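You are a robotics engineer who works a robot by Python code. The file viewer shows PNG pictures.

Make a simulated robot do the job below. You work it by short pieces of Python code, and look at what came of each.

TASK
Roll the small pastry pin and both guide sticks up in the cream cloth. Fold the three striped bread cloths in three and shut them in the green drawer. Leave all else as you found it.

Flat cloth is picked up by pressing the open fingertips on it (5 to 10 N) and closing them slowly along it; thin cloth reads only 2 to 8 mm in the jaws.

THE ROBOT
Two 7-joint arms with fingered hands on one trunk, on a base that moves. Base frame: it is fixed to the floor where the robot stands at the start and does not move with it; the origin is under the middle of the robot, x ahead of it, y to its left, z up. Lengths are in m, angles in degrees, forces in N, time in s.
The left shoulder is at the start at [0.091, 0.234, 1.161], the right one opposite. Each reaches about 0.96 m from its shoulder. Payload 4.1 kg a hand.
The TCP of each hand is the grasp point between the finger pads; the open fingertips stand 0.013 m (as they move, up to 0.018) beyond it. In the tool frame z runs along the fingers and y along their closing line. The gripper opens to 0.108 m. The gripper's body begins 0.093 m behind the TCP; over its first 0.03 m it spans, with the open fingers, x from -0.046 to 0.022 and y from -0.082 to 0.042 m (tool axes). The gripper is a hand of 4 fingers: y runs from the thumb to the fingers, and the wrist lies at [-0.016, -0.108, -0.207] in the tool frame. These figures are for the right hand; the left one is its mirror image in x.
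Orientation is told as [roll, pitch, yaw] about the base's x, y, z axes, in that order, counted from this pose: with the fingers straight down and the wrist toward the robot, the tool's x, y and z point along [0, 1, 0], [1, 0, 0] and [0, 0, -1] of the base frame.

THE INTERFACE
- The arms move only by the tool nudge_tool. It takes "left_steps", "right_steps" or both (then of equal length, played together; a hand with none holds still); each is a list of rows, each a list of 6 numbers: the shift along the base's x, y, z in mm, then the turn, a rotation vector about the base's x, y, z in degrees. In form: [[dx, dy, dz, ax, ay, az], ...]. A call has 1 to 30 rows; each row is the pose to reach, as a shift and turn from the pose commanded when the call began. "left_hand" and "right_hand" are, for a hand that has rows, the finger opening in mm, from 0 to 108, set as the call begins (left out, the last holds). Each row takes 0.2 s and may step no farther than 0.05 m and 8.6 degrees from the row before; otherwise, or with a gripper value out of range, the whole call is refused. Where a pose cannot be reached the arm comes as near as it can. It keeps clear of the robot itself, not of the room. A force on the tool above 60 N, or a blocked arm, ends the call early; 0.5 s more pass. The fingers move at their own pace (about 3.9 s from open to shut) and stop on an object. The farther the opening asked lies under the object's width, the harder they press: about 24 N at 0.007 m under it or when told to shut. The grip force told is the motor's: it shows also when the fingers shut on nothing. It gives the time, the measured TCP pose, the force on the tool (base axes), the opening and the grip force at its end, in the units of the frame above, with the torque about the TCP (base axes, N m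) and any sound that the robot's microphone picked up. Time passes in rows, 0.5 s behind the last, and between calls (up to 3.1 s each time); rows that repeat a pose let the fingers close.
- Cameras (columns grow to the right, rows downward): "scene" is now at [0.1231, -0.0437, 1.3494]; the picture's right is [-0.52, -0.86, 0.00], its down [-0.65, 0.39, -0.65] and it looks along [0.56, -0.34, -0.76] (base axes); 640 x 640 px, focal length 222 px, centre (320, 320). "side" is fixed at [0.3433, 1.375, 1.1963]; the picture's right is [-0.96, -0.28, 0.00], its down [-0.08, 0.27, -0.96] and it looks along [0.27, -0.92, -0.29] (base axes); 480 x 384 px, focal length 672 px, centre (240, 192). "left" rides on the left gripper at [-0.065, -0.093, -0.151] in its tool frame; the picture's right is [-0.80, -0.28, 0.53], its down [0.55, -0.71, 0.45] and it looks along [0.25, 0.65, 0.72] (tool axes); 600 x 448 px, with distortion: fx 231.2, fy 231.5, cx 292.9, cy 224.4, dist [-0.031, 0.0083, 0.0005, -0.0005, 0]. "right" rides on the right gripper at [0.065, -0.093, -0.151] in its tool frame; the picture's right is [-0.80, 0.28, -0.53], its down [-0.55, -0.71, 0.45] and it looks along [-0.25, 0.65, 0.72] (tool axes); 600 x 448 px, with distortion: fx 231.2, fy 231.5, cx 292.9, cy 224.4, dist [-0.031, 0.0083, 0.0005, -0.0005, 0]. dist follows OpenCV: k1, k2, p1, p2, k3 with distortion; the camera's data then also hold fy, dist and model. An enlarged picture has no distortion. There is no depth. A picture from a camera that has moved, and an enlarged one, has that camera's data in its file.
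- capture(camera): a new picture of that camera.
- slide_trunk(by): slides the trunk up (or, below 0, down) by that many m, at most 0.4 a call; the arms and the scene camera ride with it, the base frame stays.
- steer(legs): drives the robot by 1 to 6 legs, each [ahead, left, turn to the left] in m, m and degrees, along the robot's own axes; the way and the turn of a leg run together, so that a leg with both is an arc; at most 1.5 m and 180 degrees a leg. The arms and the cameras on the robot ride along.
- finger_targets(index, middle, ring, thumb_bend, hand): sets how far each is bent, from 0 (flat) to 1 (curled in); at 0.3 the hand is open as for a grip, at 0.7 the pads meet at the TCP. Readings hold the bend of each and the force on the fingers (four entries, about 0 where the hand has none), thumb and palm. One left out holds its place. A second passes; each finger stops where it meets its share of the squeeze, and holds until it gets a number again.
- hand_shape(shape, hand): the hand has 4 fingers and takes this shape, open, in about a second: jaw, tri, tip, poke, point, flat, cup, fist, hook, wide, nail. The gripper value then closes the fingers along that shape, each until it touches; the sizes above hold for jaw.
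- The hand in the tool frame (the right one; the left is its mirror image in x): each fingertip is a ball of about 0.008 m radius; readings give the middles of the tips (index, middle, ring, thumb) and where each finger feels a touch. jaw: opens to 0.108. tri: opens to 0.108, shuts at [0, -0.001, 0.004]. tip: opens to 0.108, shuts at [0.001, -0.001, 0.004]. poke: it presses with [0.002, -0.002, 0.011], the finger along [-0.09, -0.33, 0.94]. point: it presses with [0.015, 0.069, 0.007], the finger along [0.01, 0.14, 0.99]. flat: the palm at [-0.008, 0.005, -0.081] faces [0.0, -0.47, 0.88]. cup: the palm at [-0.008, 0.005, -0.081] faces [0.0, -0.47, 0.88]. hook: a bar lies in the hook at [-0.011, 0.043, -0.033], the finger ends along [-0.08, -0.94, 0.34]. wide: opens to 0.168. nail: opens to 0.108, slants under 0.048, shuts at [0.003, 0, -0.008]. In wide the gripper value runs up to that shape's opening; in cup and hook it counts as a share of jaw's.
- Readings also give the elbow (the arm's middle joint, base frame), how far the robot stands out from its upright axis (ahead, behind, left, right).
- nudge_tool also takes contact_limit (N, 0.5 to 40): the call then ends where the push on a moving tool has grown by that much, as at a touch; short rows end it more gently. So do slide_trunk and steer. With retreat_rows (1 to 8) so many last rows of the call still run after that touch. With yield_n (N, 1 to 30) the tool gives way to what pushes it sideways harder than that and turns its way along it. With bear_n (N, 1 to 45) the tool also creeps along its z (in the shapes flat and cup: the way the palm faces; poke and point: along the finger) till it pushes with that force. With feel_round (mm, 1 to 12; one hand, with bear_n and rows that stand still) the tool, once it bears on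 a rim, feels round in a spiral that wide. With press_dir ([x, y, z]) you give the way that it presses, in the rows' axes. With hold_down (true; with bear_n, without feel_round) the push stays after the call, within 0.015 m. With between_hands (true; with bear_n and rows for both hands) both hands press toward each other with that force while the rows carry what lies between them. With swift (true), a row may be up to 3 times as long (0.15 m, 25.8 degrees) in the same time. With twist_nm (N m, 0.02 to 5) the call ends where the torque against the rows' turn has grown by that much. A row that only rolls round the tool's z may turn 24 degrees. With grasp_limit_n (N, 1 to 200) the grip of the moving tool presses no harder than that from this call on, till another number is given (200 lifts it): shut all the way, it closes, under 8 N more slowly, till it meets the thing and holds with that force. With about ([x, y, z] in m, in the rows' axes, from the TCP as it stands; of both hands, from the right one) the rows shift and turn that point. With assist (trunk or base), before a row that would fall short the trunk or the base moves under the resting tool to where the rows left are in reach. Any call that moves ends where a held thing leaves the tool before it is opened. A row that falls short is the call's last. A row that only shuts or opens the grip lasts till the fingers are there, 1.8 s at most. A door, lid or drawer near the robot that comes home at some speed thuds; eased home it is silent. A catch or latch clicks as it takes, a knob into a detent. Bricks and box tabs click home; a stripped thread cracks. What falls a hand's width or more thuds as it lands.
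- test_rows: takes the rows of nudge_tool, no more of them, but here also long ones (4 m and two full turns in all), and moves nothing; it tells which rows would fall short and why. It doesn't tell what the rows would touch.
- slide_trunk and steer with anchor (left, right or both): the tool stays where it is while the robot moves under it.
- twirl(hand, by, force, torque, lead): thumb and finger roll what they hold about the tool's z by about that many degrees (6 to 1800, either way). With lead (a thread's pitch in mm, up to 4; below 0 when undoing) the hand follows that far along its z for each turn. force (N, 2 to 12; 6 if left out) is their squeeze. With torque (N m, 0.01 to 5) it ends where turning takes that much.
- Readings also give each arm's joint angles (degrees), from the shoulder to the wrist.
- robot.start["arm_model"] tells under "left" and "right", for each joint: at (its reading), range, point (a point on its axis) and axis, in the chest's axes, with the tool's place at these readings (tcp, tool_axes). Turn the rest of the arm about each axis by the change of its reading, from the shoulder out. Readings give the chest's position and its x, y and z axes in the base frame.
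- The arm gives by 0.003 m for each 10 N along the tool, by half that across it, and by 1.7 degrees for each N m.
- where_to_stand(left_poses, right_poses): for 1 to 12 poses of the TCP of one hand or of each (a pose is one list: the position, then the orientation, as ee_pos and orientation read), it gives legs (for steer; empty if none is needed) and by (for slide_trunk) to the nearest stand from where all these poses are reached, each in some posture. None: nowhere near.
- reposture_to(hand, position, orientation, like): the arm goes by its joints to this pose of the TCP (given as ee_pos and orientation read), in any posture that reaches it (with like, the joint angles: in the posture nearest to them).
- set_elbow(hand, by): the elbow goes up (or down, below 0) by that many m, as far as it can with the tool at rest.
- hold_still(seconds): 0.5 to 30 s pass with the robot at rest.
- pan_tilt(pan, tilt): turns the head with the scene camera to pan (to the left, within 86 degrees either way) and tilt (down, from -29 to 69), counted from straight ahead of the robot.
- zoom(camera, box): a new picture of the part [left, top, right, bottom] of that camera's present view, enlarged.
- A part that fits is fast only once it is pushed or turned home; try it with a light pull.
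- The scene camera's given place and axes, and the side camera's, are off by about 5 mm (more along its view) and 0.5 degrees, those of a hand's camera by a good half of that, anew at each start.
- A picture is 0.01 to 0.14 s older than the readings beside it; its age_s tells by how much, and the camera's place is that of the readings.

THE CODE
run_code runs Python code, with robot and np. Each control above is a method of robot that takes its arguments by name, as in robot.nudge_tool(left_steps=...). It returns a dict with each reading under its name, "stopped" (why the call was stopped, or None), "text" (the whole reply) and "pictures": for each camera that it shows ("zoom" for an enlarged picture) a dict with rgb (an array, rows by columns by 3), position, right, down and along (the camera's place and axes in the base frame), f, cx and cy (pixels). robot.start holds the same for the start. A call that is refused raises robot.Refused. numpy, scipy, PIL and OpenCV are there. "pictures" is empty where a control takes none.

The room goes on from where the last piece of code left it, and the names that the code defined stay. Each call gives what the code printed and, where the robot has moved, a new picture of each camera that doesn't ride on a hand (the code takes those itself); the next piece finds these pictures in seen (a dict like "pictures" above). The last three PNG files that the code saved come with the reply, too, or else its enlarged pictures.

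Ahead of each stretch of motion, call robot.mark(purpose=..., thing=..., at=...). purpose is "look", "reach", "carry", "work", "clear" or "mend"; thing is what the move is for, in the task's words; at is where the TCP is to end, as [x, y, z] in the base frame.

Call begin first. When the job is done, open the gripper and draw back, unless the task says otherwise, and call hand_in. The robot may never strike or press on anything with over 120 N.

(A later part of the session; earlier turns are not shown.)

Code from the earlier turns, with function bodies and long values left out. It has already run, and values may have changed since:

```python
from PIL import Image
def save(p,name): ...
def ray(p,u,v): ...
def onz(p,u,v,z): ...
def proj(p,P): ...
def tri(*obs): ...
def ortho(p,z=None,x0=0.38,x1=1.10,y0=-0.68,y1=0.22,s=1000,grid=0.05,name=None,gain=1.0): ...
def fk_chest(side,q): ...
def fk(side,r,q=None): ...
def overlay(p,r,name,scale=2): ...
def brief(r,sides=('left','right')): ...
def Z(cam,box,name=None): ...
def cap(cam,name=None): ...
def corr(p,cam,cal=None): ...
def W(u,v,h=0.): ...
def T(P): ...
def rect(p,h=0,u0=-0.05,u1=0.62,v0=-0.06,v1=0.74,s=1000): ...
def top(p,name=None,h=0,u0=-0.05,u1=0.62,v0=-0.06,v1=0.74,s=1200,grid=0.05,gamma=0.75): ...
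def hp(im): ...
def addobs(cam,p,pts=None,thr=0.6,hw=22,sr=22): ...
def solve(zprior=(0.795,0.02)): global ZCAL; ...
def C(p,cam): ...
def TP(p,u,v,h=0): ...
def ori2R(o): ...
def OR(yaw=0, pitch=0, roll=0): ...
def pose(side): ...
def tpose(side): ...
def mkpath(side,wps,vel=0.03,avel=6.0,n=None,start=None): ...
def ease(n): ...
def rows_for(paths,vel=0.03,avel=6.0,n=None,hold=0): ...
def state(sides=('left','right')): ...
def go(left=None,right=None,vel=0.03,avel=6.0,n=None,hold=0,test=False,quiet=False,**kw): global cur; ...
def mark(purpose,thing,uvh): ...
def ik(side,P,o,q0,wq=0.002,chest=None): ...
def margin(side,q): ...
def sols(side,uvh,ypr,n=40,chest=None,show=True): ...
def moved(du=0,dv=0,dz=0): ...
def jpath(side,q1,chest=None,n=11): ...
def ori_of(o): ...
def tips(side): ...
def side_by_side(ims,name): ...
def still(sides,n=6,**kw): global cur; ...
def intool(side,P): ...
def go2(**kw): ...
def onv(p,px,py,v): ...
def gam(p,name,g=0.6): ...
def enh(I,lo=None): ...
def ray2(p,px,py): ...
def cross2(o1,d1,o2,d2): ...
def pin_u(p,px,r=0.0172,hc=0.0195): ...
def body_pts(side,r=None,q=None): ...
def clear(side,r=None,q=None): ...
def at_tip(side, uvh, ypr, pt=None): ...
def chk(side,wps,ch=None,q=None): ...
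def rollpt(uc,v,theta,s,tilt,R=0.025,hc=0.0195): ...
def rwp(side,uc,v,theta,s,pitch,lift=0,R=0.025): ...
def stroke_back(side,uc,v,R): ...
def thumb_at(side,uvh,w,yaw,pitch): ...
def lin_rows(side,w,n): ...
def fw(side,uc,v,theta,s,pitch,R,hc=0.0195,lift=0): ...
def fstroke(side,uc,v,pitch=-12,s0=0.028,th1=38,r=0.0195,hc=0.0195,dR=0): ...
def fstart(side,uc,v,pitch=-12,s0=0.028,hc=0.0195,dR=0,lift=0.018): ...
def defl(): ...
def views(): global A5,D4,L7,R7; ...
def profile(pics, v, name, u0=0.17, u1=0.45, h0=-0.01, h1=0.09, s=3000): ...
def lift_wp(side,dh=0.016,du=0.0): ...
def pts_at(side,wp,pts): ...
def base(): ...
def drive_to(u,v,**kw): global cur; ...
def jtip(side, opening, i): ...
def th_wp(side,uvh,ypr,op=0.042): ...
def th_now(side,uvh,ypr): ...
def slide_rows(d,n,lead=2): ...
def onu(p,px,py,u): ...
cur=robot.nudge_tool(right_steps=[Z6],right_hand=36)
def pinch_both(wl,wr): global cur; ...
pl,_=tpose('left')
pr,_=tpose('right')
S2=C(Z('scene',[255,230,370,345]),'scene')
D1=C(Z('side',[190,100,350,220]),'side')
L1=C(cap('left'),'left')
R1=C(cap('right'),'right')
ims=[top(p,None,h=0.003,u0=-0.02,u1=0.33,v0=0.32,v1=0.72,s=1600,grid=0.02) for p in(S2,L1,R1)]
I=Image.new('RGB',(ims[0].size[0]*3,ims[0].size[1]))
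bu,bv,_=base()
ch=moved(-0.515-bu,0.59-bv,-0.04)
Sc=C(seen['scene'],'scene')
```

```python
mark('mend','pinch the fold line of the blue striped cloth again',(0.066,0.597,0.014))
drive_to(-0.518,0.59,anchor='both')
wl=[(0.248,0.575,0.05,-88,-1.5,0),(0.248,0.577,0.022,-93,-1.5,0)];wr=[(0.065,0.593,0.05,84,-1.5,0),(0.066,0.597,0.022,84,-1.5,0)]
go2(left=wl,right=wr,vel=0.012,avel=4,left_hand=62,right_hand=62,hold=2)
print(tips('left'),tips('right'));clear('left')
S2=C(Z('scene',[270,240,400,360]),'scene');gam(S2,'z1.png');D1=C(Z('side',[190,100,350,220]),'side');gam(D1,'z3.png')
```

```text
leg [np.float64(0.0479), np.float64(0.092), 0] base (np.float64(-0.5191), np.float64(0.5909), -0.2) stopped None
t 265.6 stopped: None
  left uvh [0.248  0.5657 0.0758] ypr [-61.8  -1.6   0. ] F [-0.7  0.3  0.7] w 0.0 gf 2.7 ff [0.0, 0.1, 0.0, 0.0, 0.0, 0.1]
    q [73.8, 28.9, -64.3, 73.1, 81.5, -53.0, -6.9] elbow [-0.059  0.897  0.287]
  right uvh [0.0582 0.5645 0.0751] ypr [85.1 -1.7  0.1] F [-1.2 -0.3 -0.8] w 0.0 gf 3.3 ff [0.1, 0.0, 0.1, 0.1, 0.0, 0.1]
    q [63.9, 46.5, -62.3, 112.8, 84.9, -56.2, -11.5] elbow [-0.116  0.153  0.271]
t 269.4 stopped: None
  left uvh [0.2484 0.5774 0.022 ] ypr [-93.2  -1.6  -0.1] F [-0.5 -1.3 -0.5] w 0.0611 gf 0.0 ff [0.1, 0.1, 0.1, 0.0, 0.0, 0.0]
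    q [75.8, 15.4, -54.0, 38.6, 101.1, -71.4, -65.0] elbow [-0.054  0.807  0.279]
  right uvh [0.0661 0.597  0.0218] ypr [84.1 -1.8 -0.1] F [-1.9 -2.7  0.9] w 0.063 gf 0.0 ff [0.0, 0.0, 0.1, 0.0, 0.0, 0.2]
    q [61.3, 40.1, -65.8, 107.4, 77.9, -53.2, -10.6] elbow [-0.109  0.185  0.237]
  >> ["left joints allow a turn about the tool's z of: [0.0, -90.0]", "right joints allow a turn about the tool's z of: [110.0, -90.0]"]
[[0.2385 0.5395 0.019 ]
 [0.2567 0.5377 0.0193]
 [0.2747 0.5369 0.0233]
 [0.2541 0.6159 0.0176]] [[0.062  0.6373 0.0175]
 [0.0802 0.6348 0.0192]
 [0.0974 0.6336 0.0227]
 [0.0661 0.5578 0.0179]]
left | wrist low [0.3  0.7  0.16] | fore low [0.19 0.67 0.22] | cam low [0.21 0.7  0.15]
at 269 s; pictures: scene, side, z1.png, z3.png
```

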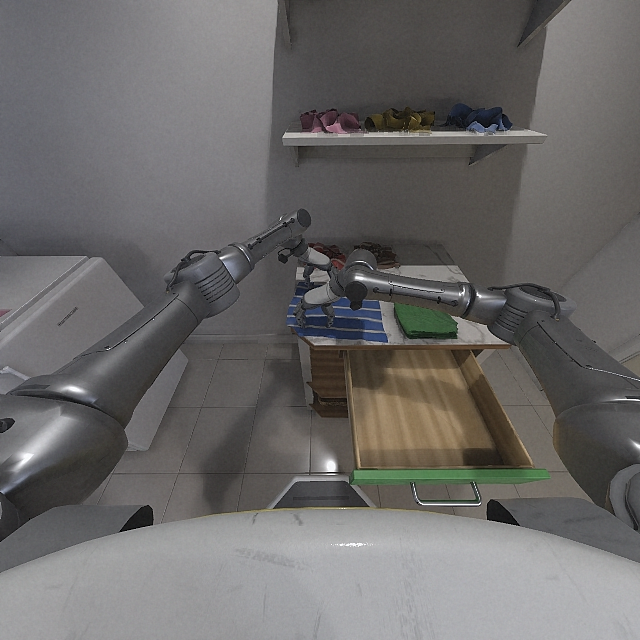

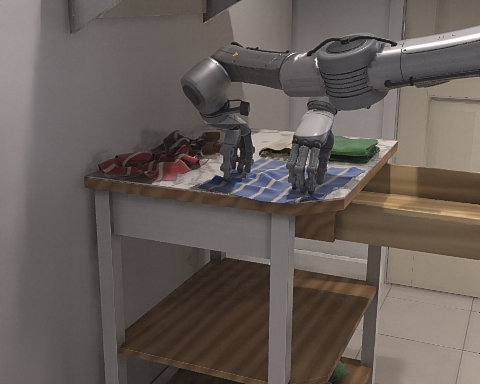

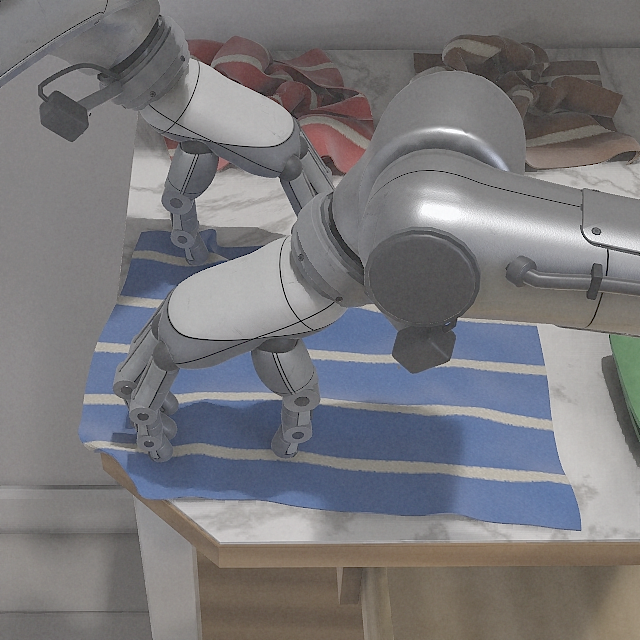

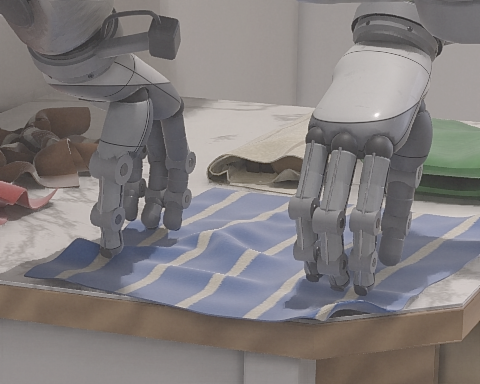

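```python
def press_both(wl,wr,N=8):
    global cur
    a=lin_rows('left',wl,2);b=lin_rows('right',wr,2)
    cur=robot.nudge_tool(left_steps=a+[a[-1]]*3,right_steps=b+[b[-1]]*3,bear_n=N);state()
press_both((0.248,0.577,0.0155,-93,-1.3,0),(0.066,0.597,0.0155,84,-1.5,0))
print(tips('left'),tips('right'))
still(['left','right'],n=9,bear_n=8,left_hand=14,right_hand=14,grasp_limit_n=12)
print(tips('left'),tips('right'))
S2=C(Z('scene',[280,260,370,350]),'scene');gam(S2,'z1.png');D1=C(Z('side',[190,130,330,215]),'side');gam(D1,'z3.png');L1=C(Z('left',[230,150,450,315]),'left');R1=C(Z('right',[150,150,370,315]),'right');side_by_side([L1,R1],'z2.png') if False else None
I=Image.new('RGB',(1200,448));I.paste(Image.fromarray(np.asarray(L1['rgb']).astype('uint8')),(0,0));I.paste(Image.fromarray(np.asarray(R1['rgb']).astype('uint8')),(600,0));I.save('z2.png')
```

```text
t 270.9 stopped: None
  left uvh [0.2474 0.5768 0.0134] ypr [-92.8  -0.5   0.3] F [-0.6 -1.3  9.7] w 0.0628 gf 0.2 ff [0.0, 0.1, 0.0, 0.0, 0.0, 0.0]
    q [75.6, 14.5, -54.5, 37.7, 99.9, -70.7, -65.0] elbow [-0.055  0.802  0.275]
  right uvh [0.0662 0.5965 0.0142] ypr [84.1 -1.1 -0. ] F [-1.2 -1.9  7.4] w 0.0617 gf 0.1 ff [0.1, 0.1, 0.0, 0.0, 0.0, 0.0]
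    q [61.2, 39.4, -66.4, 106.3, 77.8, -53.4, -11.0] elbow [-0.108  0.189  0.233]
[[0.2379 0.5389 0.0096]
 [0.256  0.5372 0.01  ]
 [0.274  0.5365 0.0142]
 [0.2529 0.6154 0.0098]] [[0.062  0.6368 0.0095]
 [0.0802 0.6342 0.0111]
 [0.0974 0.6331 0.0146]
 [0.0662 0.5575 0.0121]]
t 274.2 stopped: None
  left uvh [0.2473 0.5757 0.013 ] ypr [-92.8  -1.3   0.2] F [-0.1 -2.4  8.9] w 0.0057 gf 1.1 ff [0.0, 0.0, 0.0, 0.0, 0.7, 0.1]
    q [75.4, 14.4, -53.8, 37.2, 100.2, -70.7, -65.7] elbow [-0.056  0.801  0.273]
  right uvh [0.0661 0.5978 0.0142] ypr [84.1 -1.4  0. ] F [-1.8 -1.8  8. ] w 0.0055 gf 0.7 ff [0.0, 0.0, 0.1, 0.0, 0.0, 0.0]
    q [61.1, 39.4, -66.3, 106.3, 77.8, -53.2, -11.1] elbow [-0.108  0.189  0.233]
[[0.2392 0.5709 0.0088]
 [0.2574 0.568  0.0088]
 [0.2751 0.5733 0.0116]
 [0.2482 0.5892 0.0105]] [[0.0587 0.6047 0.0104]
 [0.0771 0.6045 0.01  ]
 [0.0927 0.5977 0.0137]
 [0.0639 0.586  0.0121]]
at 274 s; pictures: scene, side, z1.png, z3.png, z2.png
```

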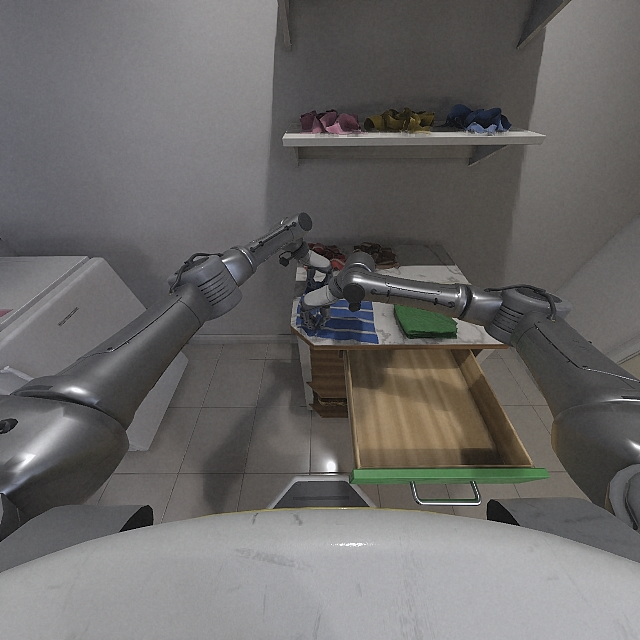

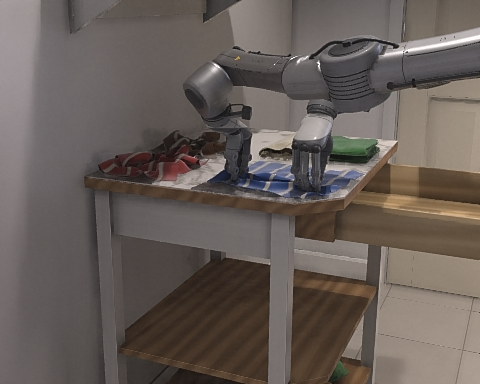

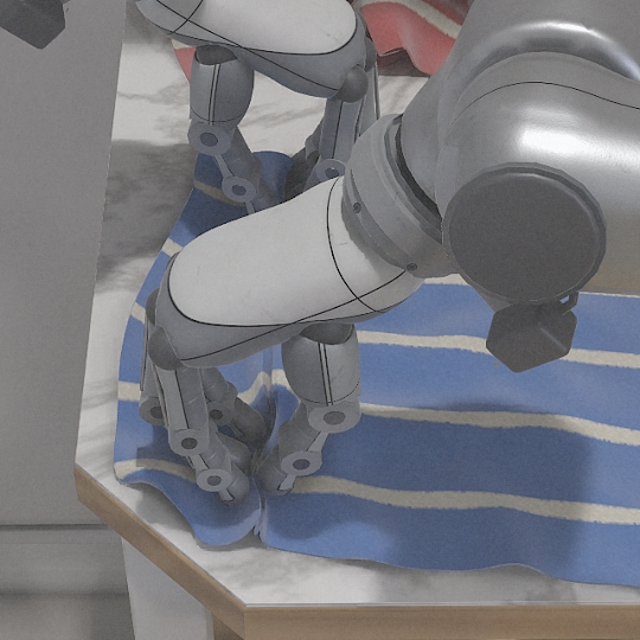

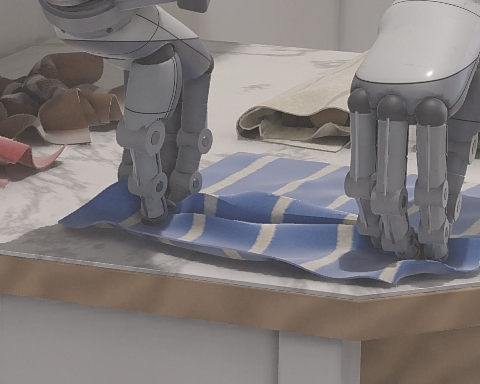

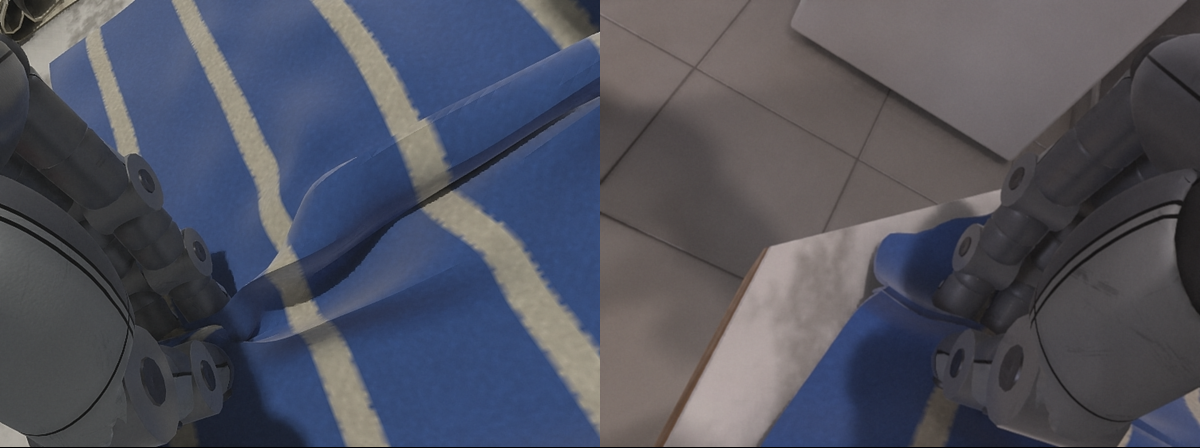

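```python
still(['left','right'],n=3,bear_n=6,left_hand=0,right_hand=0,grasp_limit_n=15)
print(tips('left'),tips('right'))
mark('work','lift the blue striped cloth by its fold line',(-0.05,0.54,0.27))
pl,_=tpose('left');pr,_=tpose('right')
go2(left=[(pl[0],pl[1],0.05)],right=[(pr[0]-0.001,pr[1],0.05)],vel=0.012)
S2=C(Z('scene',[270,240,400,360]),'scene');gam(S2,'z1.png');D1=C(Z('side',[190,100,350,220]),'side');gam(D1,'z3.png')
```

```text
t 275.5 stopped: None
  left uvh [0.2478 0.5768 0.0129] ypr [-92.8  -1.3   0.2] F [-0.6 -1.1  6.2] w 0.0021 gf 15.4 ff [0.1, 0.1, 0.1, 0.0, 0.0, 0.0]
    q [75.4, 14.5, -53.8, 37.4, 100.2, -70.8, -65.5] elbow [-0.056  0.802  0.273]
  right uvh [0.0663 0.5972 0.0141] ypr [84.1 -1.4  0. ] F [ 0.7 -2.3  7. ] w 0.0027 gf 15.1 ff [0.0, 0.0, 0.0, 0.1, 0.0, 0.0]
    q [61.0, 39.5, -66.2, 106.4, 77.7, -53.1, -11.1] elbow [-0.109  0.188  0.233]
[[0.239  0.5728 0.0083]
 [0.2572 0.5719 0.0095]
 [0.2762 0.5757 0.0125]
 [0.2474 0.5886 0.0109]] [[0.0591 0.6028 0.0108]
 [0.0778 0.601  0.0117]
 [0.094  0.5961 0.0135]
 [0.065  0.5889 0.0113]]
t 277.8 stopped: None
  left uvh [0.2476 0.5776 0.0466] ypr [-92.8  -1.1   0.1] F [-0.6 -2.3 -0.9] w 0.0 gf 14.9 ff [0.0, 0.0, 0.0, 0.0, 0.1, 0.0]
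    q [76.0, 17.8, -53.4, 44.4, 99.7, -72.1, -60.2] elbow [-0.053  0.823  0.285]
  right uvh [0.0654 0.5975 0.0467] ypr [84.1 -1.2  0.2] F [ 1.  -2.3 -2.3] w 0.0023 gf 15.4 ff [0.0, 0.1, 0.0, 0.0, 0.0, 0.0]
    q [63.3, 40.7, -64.5, 108.6, 79.8, -55.4, -9.1] elbow [-0.104  0.185  0.251]
  >> ["left joints allow a turn about the tool's z of: [0.0, -80.0]", "right joints allow a turn about the tool's z of: [150.0, -90.0]"]
at 278 s; pictures: scene, side, z1.png, z3.png
```

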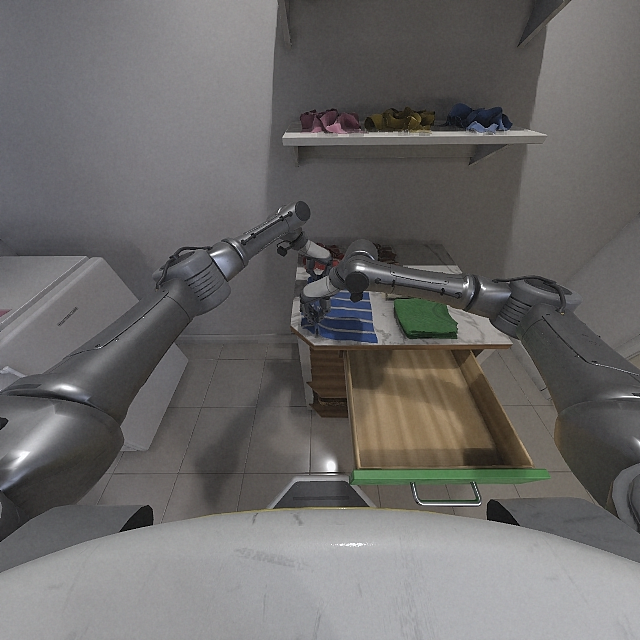

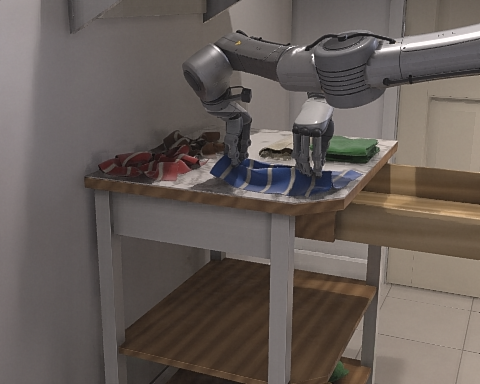

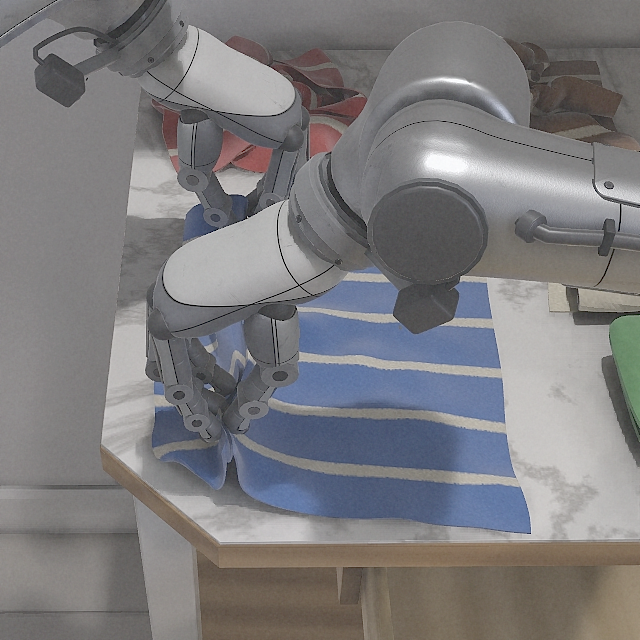

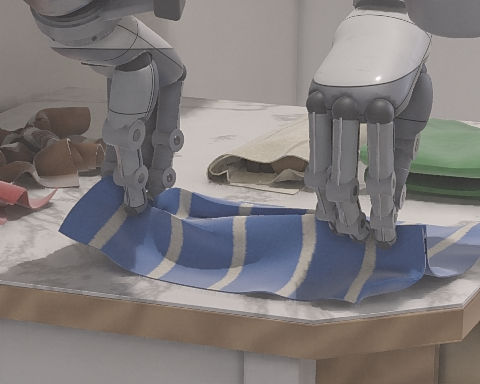

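```python
wl=[(0.238,0.574,0.085,-91,0,0),(0.195,0.562,0.16,-89,0,0),(0.14,0.55,0.265,-87,0,0)]
wr=[(0.052,0.588,0.085,86,0,0),(0.007,0.568,0.16,88,0,0),(-0.048,0.55,0.265,90,0,0)]
chk('left',wl);chk('right',wr)
go2(left=wl,right=wr,vel=0.02)
S2=C(Z('scene',[260,170,420,370]),'scene');gam(S2,'z1.png');D1=C(Z('side',[220,20,445,200]),'side');gam(D1,'z3.png');R1=C(cap('right'),'right');L1=C(cap('left'),'left')
def two(a,b,name):
    A=np.asarray(a['rgb']);B=np.asarray(b['rgb']);I=Image.new('RGB',(A.shape[1]+B.shape[1],max(A.shape[0],B.shape[0])))
    f=lambda x:Image.fromarray((255*(x/255.)**0.75).astype('uint8'));I.paste(f(A),(0,0));I.paste(f(B),(A.shape[1],0));I.save(name)
two(L1,R1,'z2.png')
```

```text
[ 2.38e-01  5.74e-01  8.50e-02 -9.10e+01  0.00e+00  0.00e+00] err 0.00 [ 77.  21. -54.  52.  99. -72. -52.] m 43.0 elb [-0.05  0.84  0.3 ] left | wrist low [0.28 0.7  0.22] | fore low [0.17 0.67 0.27] | cam low [0.19 0.65 0.22]
[  0.195   0.562   0.16  -89.      0.      0.   ] err 0.00 [ 78.  29. -54.  73.  98. -72. -34.] m 43.0 elb [-0.05  0.89  0.32] left | wrist low [0.24 0.7  0.3 ] | fore low [0.13 0.67 0.33] | cam low [0.15 0.63 0.29]
[  0.14    0.55    0.265 -87.      0.      0.   ] err 0.00 [ 84.  35. -51.  87. 100. -75. -18.] m 40.0 elb [-0.05  0.92  0.37] left | wrist low [0.2  0.68 0.42] | fore low [0.08 0.67 0.42] | cam low [0.09 0.62 0.4 ]
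[5.20e-02 5.88e-01 8.50e-02 8.60e+01 0.00e+00 0.00e+00] err 0.00 [ 66.  43. -63. 112.  84. -59.  -9.] m 32.0 elb [-0.1   0.18  0.27] right | wrist low [0.16 0.46 0.24] | fore low [0.   0.31 0.23] | cam low [-0.    0.48  0.22]
[7.00e-03 5.68e-01 1.60e-01 8.80e+01 0.00e+00 0.00e+00] err 0.00 [ 70.  50. -58. 123.  91. -62.  -4.] m 21.0 elb [-0.11  0.14  0.32] right | wrist low [0.12 0.45 0.32] | fore low [-0.02  0.3   0.29]
[-4.80e-02  5.50e-01  2.65e-01  9.00e+01  0.00e+00  0.00e+00] err 0.00 [ 78.  57. -49. 130. 104. -67.   1.] m 14.0 elb [-0.12  0.12  0.38] right | wrist low [-0.01  0.44  0.43] | fore low [-0.02  0.34  0.4 ]
t 281.8 stopped: None
  left uvh [0.1402 0.549  0.2652] ypr [-87.1   0.1   0.1] F [-2.  -0.6 -1. ] w 0.0 gf 14.5 ff [0.0, 0.0, 0.0, 0.0, 0.0, 0.0]
    q [84.3, 35.9, -52.6, 88.3, 100.5, -74.0, -17.7] elbow [-0.058  0.919  0.378]
  right uvh [-0.0485  0.55    0.2646] ypr [89.5 -0.2 -0. ] F [ 0.8 -0.8 -1.3] w 0.0023 gf 15.1 ff [0.1, 0.0, 0.0, 0.1, 0.1, 0.0]
    q [77.6, 57.1, -49.0, 131.2, 103.4, -66.6, 2.0] elbow [-0.127  0.121  0.386]
  >> ["left joints allow a turn about the tool's z of: [70.0, -90.0]", "right joints allow a turn about the tool's z of: [50.0, -90.0]"]
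at 283 s; pictures: scene, side, z1.png, z3.png, z2.png
```

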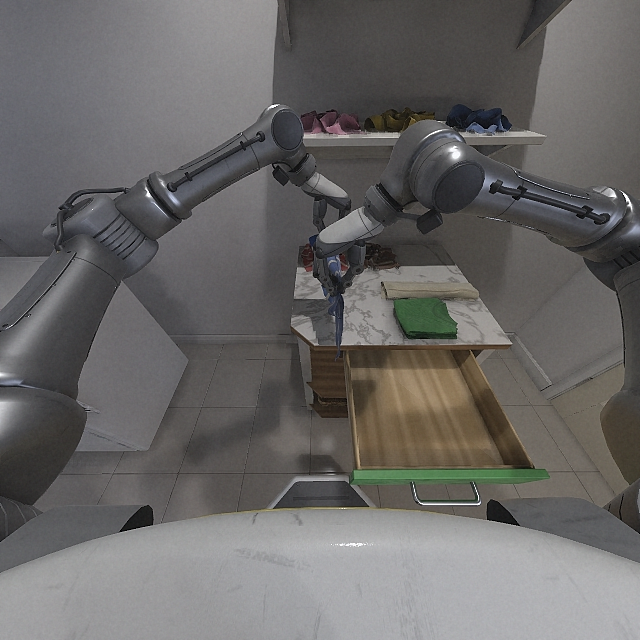

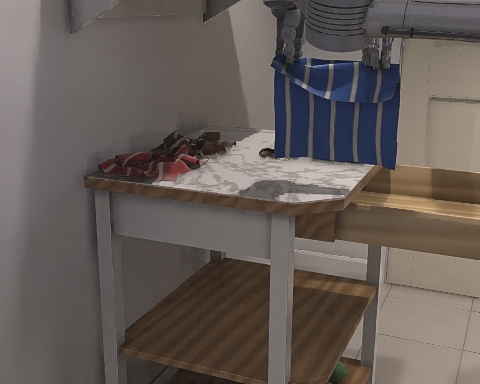

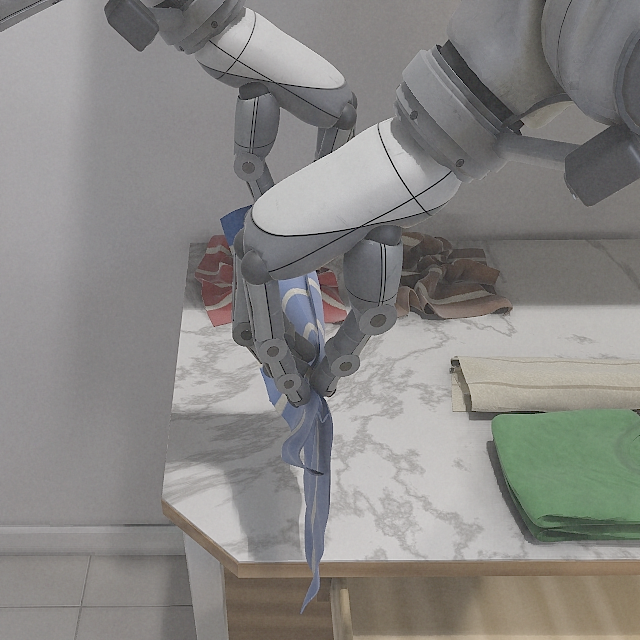

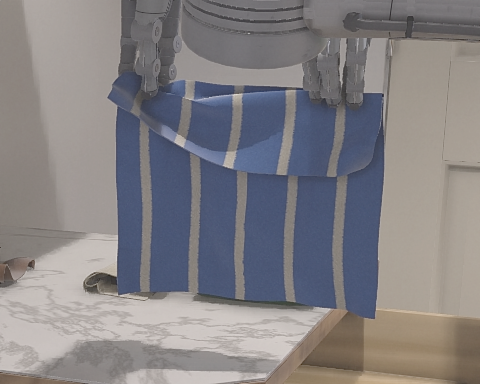

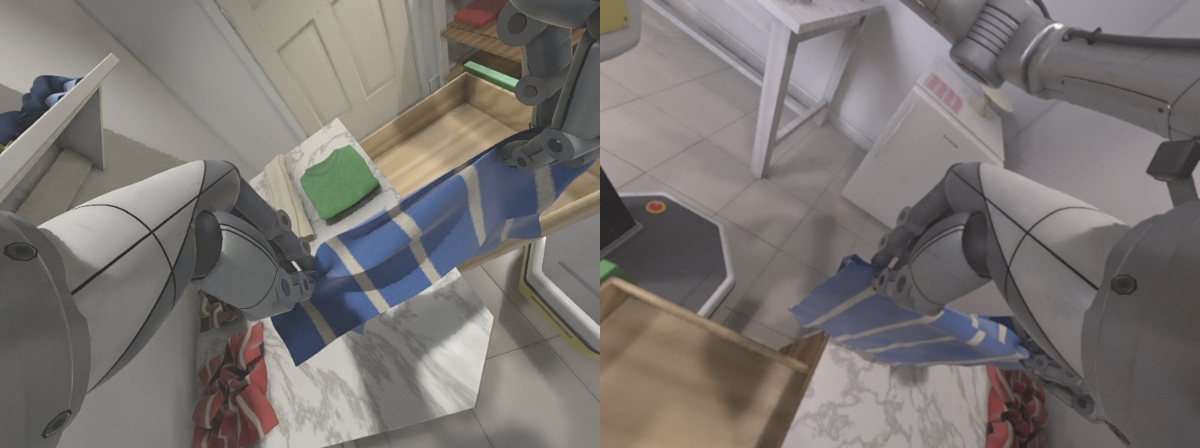

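```python
La=C(Z('left',[220,190,420,380]),'left');Ra=C(Z('right',[170,210,370,360]),'right');two(La,Ra,'z1.png')
Da=C(Z('side',[262,40,342,104]),'side');Db=C(Z('side',[335,45,415,109]),'side');two(Da,Db,'z2.png')
Sa=C(Z('scene',[300,220,360,300]),'scene');gam(Sa,'z3.png')
print('long',[onv(D1,*p,0.548)[[0,2]].tolist() for p in[(119,293),(240,299),(376,318),(120,75),(240,87),(384,93)]])
print('flap',[onv(D1,*p,0.565)[[0,2]].tolist() for p in[(235,168),(290,175),(340,177),(372,168)]])
print('far flap corner',T(tri((L1,298,367),(D1,108,97))[0]),tri((L1,298,367),(D1,108,97))[1],'far crease end',T(tri((L1,272,318),(D1,121,74))[0]))
```

```text
long [[0.1689, 0.0612], [0.043, 0.0662], [-0.09, 0.0596], [0.1712, 0.2793], [0.051, 0.2718], [-0.0837, 0.2709]]
flap [[0.0486, 0.1975], [-0.0044, 0.1938], [-0.0512, 0.1946], [-0.0799, 0.2045]]
far flap corner [0.1597171 0.6118885 0.2638   ] [0.0012, 0.0012] far crease end [0.15834843 0.5823063  0.2832    ]
at 283 s; pictures: z1.png, z2.png, z3.png
```

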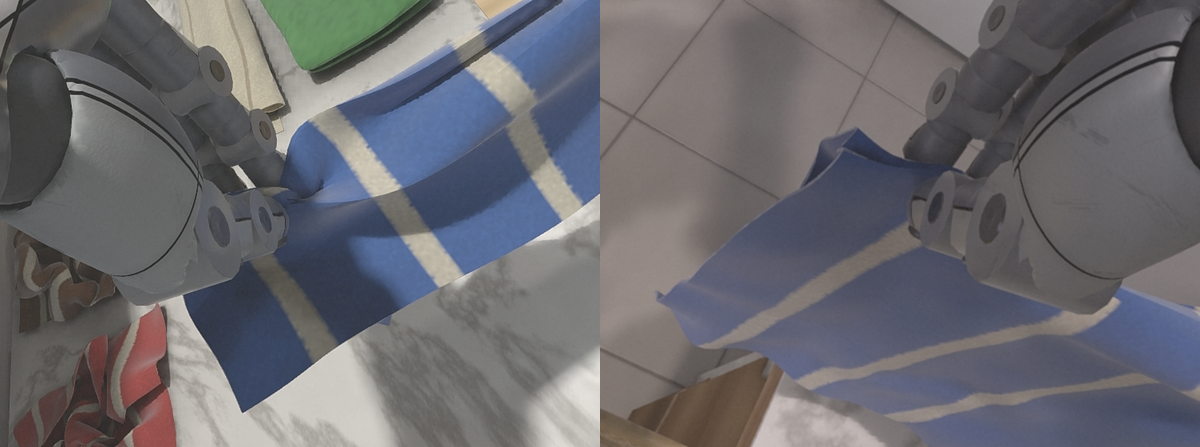

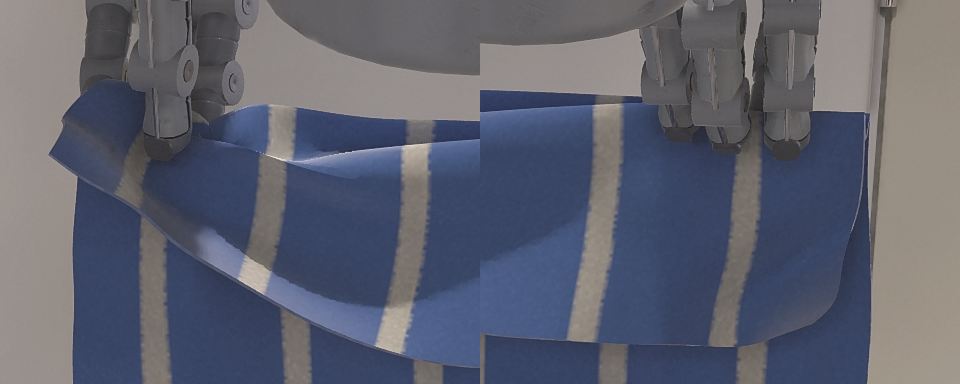

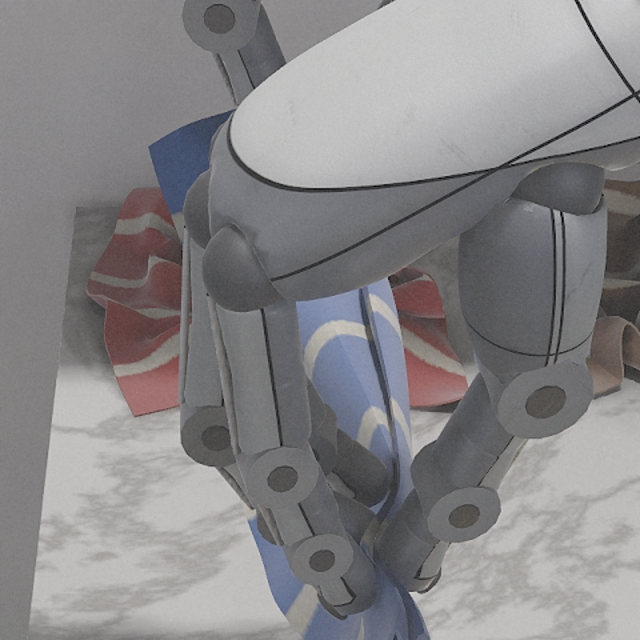

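```python
pl,_=tpose('left');pr,_=tpose('right');bu,bv,_=base()
du,dv=-0.253-pr[0],0.368-pr[1]
ch=moved(du,dv,0)
ZP=[(0.368,0.11,0),(0.378,0.083,0),(0.42,0.045,0),(0.463,0.006,0),(0.467,-0.014,0),(0.45,-0.045,5),(0.42,-0.078,10),(0.395,-0.097,12)]
UN,UF=-0.253,-0.0645
chk('left',[(UF,v,h,-88,t,0) for v,h,t in ZP[::2]+ZP[-1:]],ch);chk('right',[(UN,v,h,90,-t,0) for v,h,t in ZP[::2]+ZP[-1:]],ch)
mark('carry','the blue striped cloth to the green drawer',(UN,0.368,0.13))
drive_to(bu+du,bv+dv)
go2(left=[(UF,0.368,0.125,-88,0,0)],right=[(UN,0.368,0.125,90,0,0)],vel=0.025)
S2=C(Z('scene',[270,240,440,430]),'scene');gam(S2,'z1.png');D1=C(Z('side',[330,60,480,240]),'side');gam(D1,'z3.png');R1=C(cap('right'),'right');L1=C(cap('left'),'left');two(L1,R1,'z2.png')
```

```text
[-6.40e-02  3.68e-01  1.10e-01 -8.80e+01  0.00e+00  0.00e+00] err 0.00 [ 72.  33. -59.  89.  92. -64. -23.] m 51.0 elb [-0.27  0.74  0.29] left | wrist low [-0.01  0.5   0.26]
[-6.4e-02  4.2e-01  4.5e-02 -8.8e+01  0.0e+00  0.0e+00] err 0.00 [ 65.  36. -60.  90.  91. -61. -30.] m 54.0 elb [-0.29  0.78  0.25] left | wrist low [-0.02  0.55  0.19]
[-6.40e-02  4.67e-01 -1.40e-02 -8.80e+01  0.00e+00  0.00e+00] err 0.00 [ 60.  39. -61.  88.  92. -59. -37.] m 56.0 elb [-0.31  0.8   0.23] left | wrist low [-0.01  0.58  0.13]
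[-6.4e-02  4.2e-01 -7.8e-02 -8.8e+01  1.0e+01  0.0e+00] err 0.00 [ 62.  28. -69.  78.  82. -60. -32.] m 51.0 elb [-0.29  0.73  0.21] left | wrist low [-0.02  0.52  0.09]
[-6.40e-02  3.95e-01 -9.70e-02 -8.80e+01  1.20e+01  0.00e+00] err 0.00 [ 63.  23. -71.  73.  80. -59. -31.] m 46.0 elb [-0.29  0.7   0.2 ] left | wrist low [-0.01  0.49  0.07]
[-0.253  0.368  0.11  90.     0.     0.   ] err 0.00 [ 62.  53. -60. 132.  82. -60.  -2.] m 12.0 elb [-0.34 -0.07  0.29] right
[-2.53e-01  4.20e-01  4.50e-02  9.00e+01  0.00e+00  0.00e+00] err 0.00 [ 58.  43. -66. 127.  70. -59.   1.] m 17.0 elb [-0.33 -0.02  0.23] right
[-2.53e-01  4.67e-01 -1.40e-02  9.00e+01  0.00e+00  0.00e+00] err 0.00 [ 55.  34. -71. 119.  62. -57.   1.] m 25.0 elb [-0.32  0.03  0.19] right
[-2.53e-01  4.20e-01 -7.80e-02  9.00e+01 -1.00e+01  0.00e+00] err 0.00 [ 45.  42. -71. 117.  65. -41. -15.] m 27.0 elb [-0.38 -0.03  0.15] right
[ -0.253   0.395  -0.097  90.    -12.      0.   ] err 0.00 [ 43.  45. -72. 116.  70. -37. -22.] m 28.0 elb [-0.39 -0.05  0.16] right
leg [np.float64(-0.2039), np.float64(-0.1827), 0] base (np.float64(-0.7248), np.float64(0.4036), 0.0) stopped None
t 285.7 stopped: None
  left uvh [-0.0609  0.3692  0.265 ] ypr [-86.9  -0.1  -0.2] F [-0.3 -1.8 -0.4] w 0.0 gf 15.2 ff [0.0, 0.1, 0.0, 0.0, 0.0, 0.0]
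    q [84.2, 35.9, -52.4, 88.2, 100.8, -74.0, -17.8] elbow [-0.26   0.739  0.378]
  right uvh [-0.2496  0.369   0.2644] ypr [89.7 -0.1 -0. ] F [ 1.5 -1.8 -0.9] w 0.0023 gf 15.3 ff [0.1, 0.0, 0.0, 0.1, 0.0, 0.1]
    q [77.6, 57.1, -49.0, 131.1, 103.4, -66.6, 1.9] elbow [-0.327 -0.061  0.386]
t 287.7 stopped: None
  left uvh [-0.0651  0.3677  0.125 ] ypr [-87.9   0.    0.1] F [-1.8 -2.5 -1.3] w 0.0 gf 15.6 ff [0.0, 0.1, 0.1, 0.0, 0.0, 0.0]
    q [73.1, 33.9, -58.4, 91.2, 92.2, -65.0, -21.4] elbow [-0.268  0.748  0.298]
  right uvh [-0.2531  0.368   0.1251] ypr [89.7 -0.2  0.1] F [ 1.7 -1.7  0.7] w 0.0023 gf 15.4 ff [0.1, 0.1, 0.1, 0.1, 0.0, 0.1]
    q [63.4, 54.1, -59.0, 134.2, 83.5, -60.1, 0.3] elbow [-0.339 -0.068  0.296]
  >> ["left joints allow a turn about the tool's z of: [80.0, -90.0]", "right joints allow a turn about the tool's z of: [80.0, -90.0]"]
at 289 s; pictures: scene, side, z1.png, z3.png, z2.png
```

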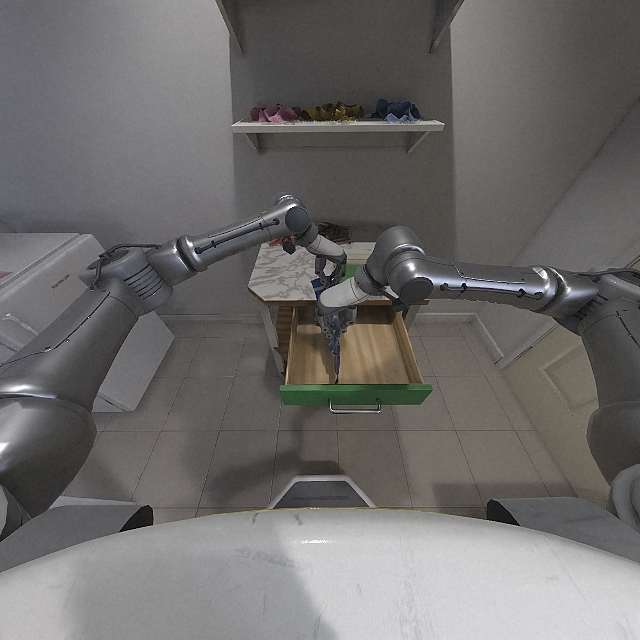

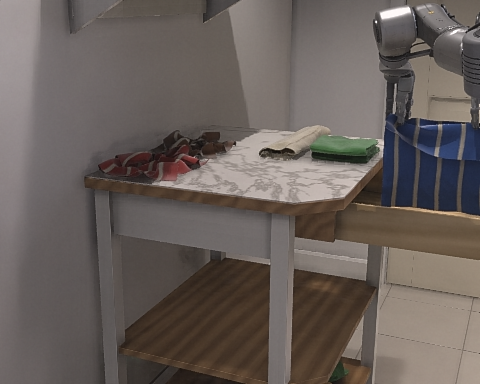

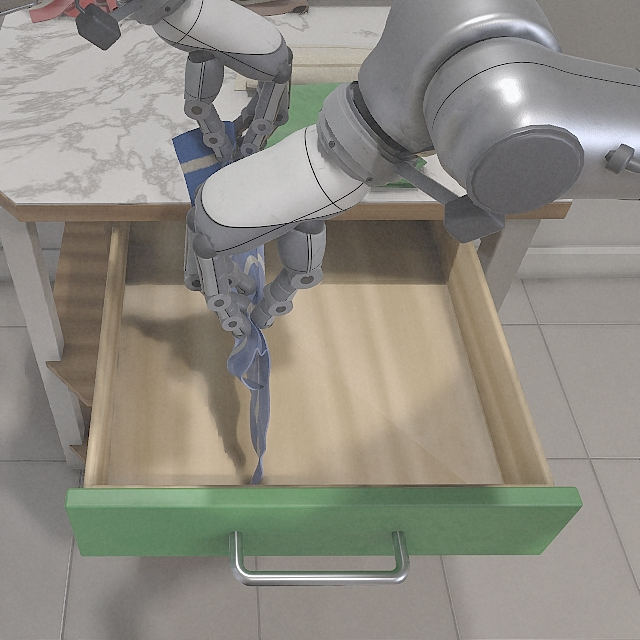

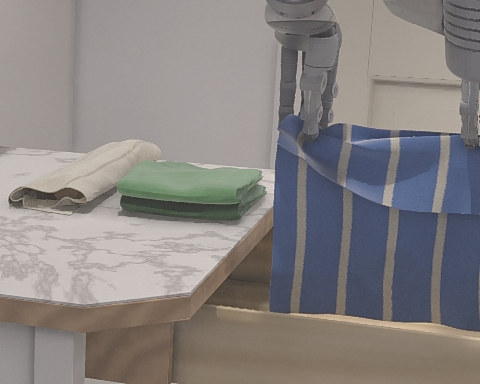

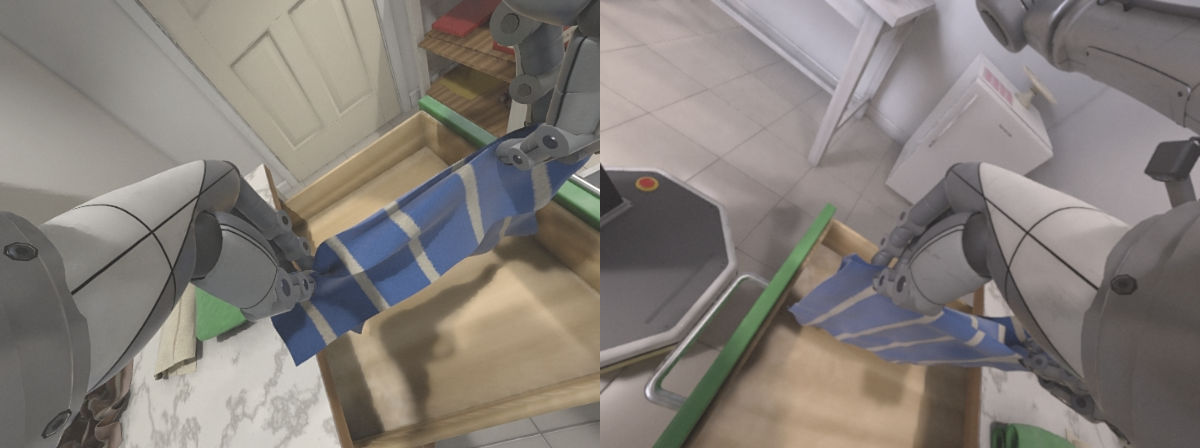

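```python
X,e=tri((R1,189,308),(L1,538,235));print('near bottom corner',T(X),e)
print('front inner',TP(S2,100,486,-0.04),TP(S2,540,485,-0.04),'left wall inner top',TP(S2,99,484,-0.04),TP(S2,119,225,-0.04))
print('floor corner',T(tri((L1,425,147),(S2,503,484))[0]))
print(TP(R1,232,222,-0.04),TP(R1,180,305,-0.04))
```

```text
near bottom corner [-0.28923948  0.36558039 -0.0862    ] [0.0014, 0.0014]
front inner [-0.3047  0.4902 -0.04  ] [-0.3095  0.1204 -0.04  ] left wall inner top [-0.3029  0.4912 -0.04  ] [ 0.0051  0.4929 -0.04  ]
floor corner [-0.28664522  0.13519895 -0.0959    ]
[-0.3032  0.4958 -0.04  ] [-0.3032  0.352  -0.04  ]
at 289 s; pictures: none, as the robot has not moved
```

```python
ZP1=[(0.372,0.10,0),(0.382,0.084,0),(0.42,0.047,0),(0.460,0.010,0),(0.466,-0.010,0)]
mark('work','fold the blue striped cloth in three',(UN,0.395,-0.097))
go2(left=[(UF,v,h,-88,t,0) for v,h,t in ZP1],right=[(UN,v,h,90,-t,0) for v,h,t in ZP1],vel=0.012)
S2=C(Z('scene',[260,270,400,420]),'scene');gam(S2,'z1.png');R1=C(cap('right'),'right');L1=C(cap('left'),'left');two(L1,R1,'z2.png')
```

```text
t 293.2 stopped: None
  left uvh [-0.0638  0.466  -0.0098] ypr [-87.9  -0.1   0.1] F [-1.7 -1.8 -0.7] w 0.0 gf 15.0 ff [0.0, 0.0, 0.1, 0.0, 0.0, 0.0]
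    q [59.5, 39.3, -60.1, 89.6, 90.8, -59.2, -36.0] elbow [-0.311  0.805  0.229]
  right uvh [-0.2527  0.466  -0.0101] ypr [90.3  0.3  0.1] F [ 2.4  0.9 -0.9] w 0.0023 gf 15.0 ff [0.1, 0.1, 0.0, 0.0, 0.1, 0.0]
    q [55.8, 34.9, -71.5, 120.5, 61.7, -57.1, 2.2] elbow [-0.321  0.025  0.19 ]
  >> ["left joints allow a turn about the tool's z of: [140.0, -80.0]", "right joints allow a turn about the tool's z of: [90.0, -90.0]"]
at 293 s; pictures: scene, side, z1.png, z2.png
```

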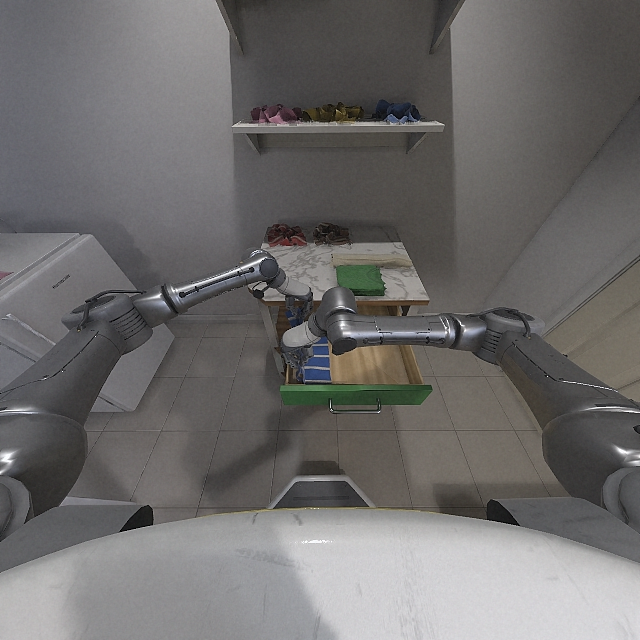

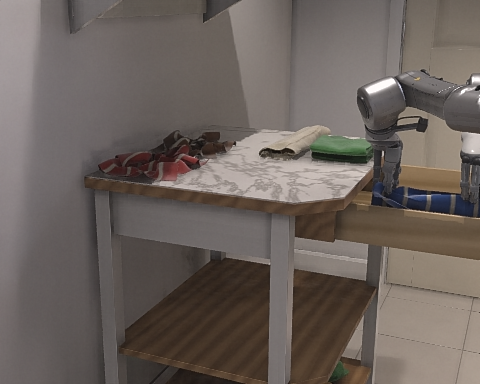

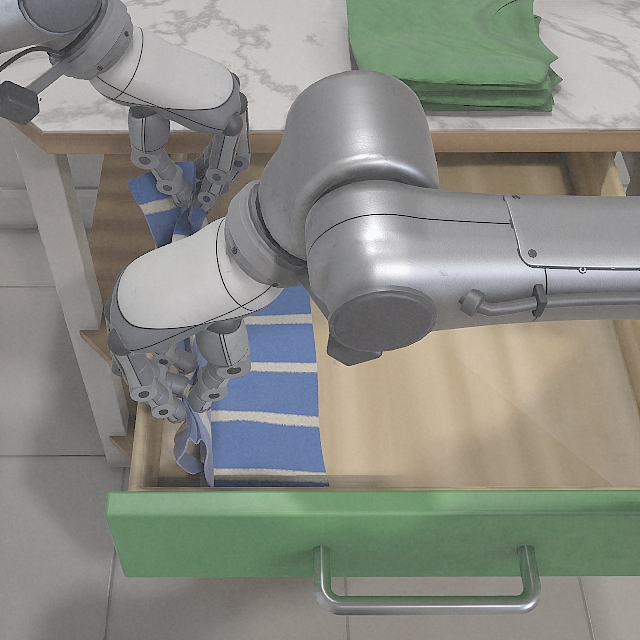

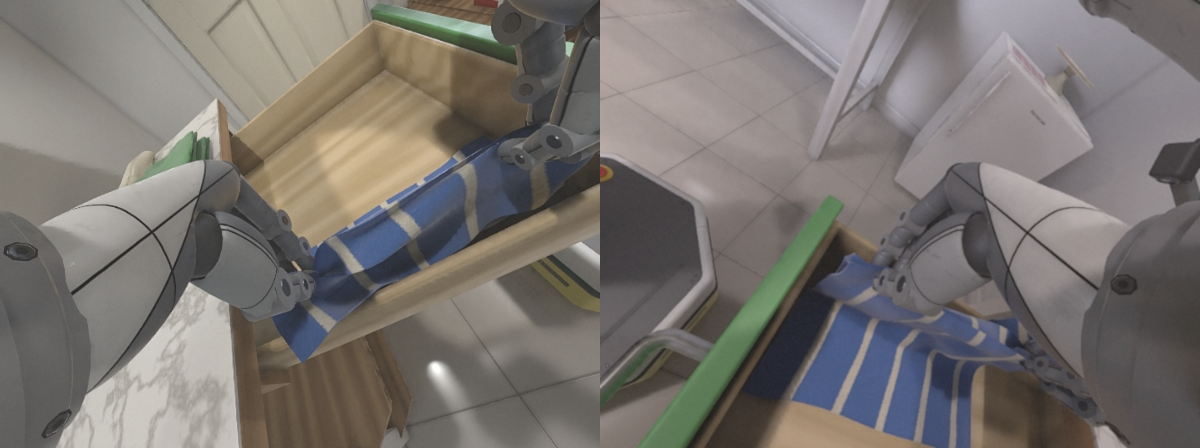

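```python
for h in(-0.112,-0.118): print(h,[TP(S2,*p,h)[:2].tolist() for p in[(311,318),(317,367),(320,420),(325,474)]],[TP(R1,*p,h)[:2].tolist() for p in[(192,400),(236,411),(279,429),(318,440),(351,446)]])
print(T(tri((S2,320,420),(R1,236,411))[0]),T(tri((S2,317,367),(R1,279,429))[0]),T(tri((S2,325,474),(R1,192,400))[0]))
```

```text
-0.112 [[-0.1176, 0.3737], [-0.1666, 0.3706], [-0.2152, 0.3703], [-0.2608, 0.3685]] [[-0.254, 0.3709], [-0.2121, 0.3751], [-0.1632, 0.3744], [-0.1149, 0.3774], [-0.0691, 0.383]]
-0.118 [[-0.1134, 0.3734], [-0.1628, 0.3703], [-0.2119, 0.37], [-0.2579, 0.3682]] [[-0.2526, 0.3708], [-0.2096, 0.375], [-0.1596, 0.3743], [-0.1101, 0.3775], [-0.0632, 0.3831]]
[-0.21043126  0.37244153 -0.1186    ] [-0.18722679  0.37355168 -0.0757    ] [-0.24814387  0.36867731 -0.1374    ]
at 293 s; pictures: none, as the robot has not moved
```

```python
ZP2=[(0.458,-0.035,3),(0.435,-0.065,8),(0.408,-0.086,12),(0.390,-0.096,14)]
go2(left=[(UF,v+0.002,h,-88,t,0) for v,h,t in ZP2],right=[(UN,v-0.002,h,90,-t,0) for v,h,t in ZP2],vel=0.012)
clear('left');clear('right');print(tips('left'),tips('right'))
S2=C(Z('scene',[260,270,400,420]),'scene');gam(S2,'z1.png');R1=C(cap('right'),'right');L1=C(cap('left'),'left');two(L1,R1,'z2.png')
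```

```text
t 296.1 stopped: None
  left uvh [-0.0648  0.3912 -0.0961] ypr [-88.3  14.3  -0.2] F [-2.1 -0.8  0. ] w 0.0 gf 15.1 ff [0.1, 0.1, 0.0, 0.1, 0.1, 0.0]
    q [63.4, 22.1, -70.8, 74.0, 78.5, -61.6, -29.0] elbow [-0.285  0.691  0.205]
  right uvh [-0.2531  0.3869 -0.0957] ypr [ 89.9 -14.   -0.3] F [2.5 0.8 0. ] w 0.0021 gf 15.2 ff [0.0, 0.1, 0.0, 0.0, 0.1, 0.1]
    q [41.9, 46.8, -71.9, 117.0, 70.7, -33.8, -23.2] elbow [-0.4   -0.062  0.16 ]
  >> ["left joints allow a turn about the tool's z of: [40.0, -90.0]", "right joints allow a turn about the tool's z of: [130.0, -90.0]"]
left | wrist low [-0.01  0.48  0.08]
right
[[-0.0743  0.3886 -0.1006]
 [-0.0559  0.3881 -0.1017]
 [-0.0364  0.3925 -0.0966]
 [-0.0661  0.4024 -0.0964]] [[-0.2624  0.3919 -0.0985]
 [-0.2416  0.3914 -0.0971]
 [-0.2254  0.3886 -0.0957]
 [-0.2535  0.3793 -0.1003]]
at 296 s; pictures: scene, side, z1.png, z2.png
```

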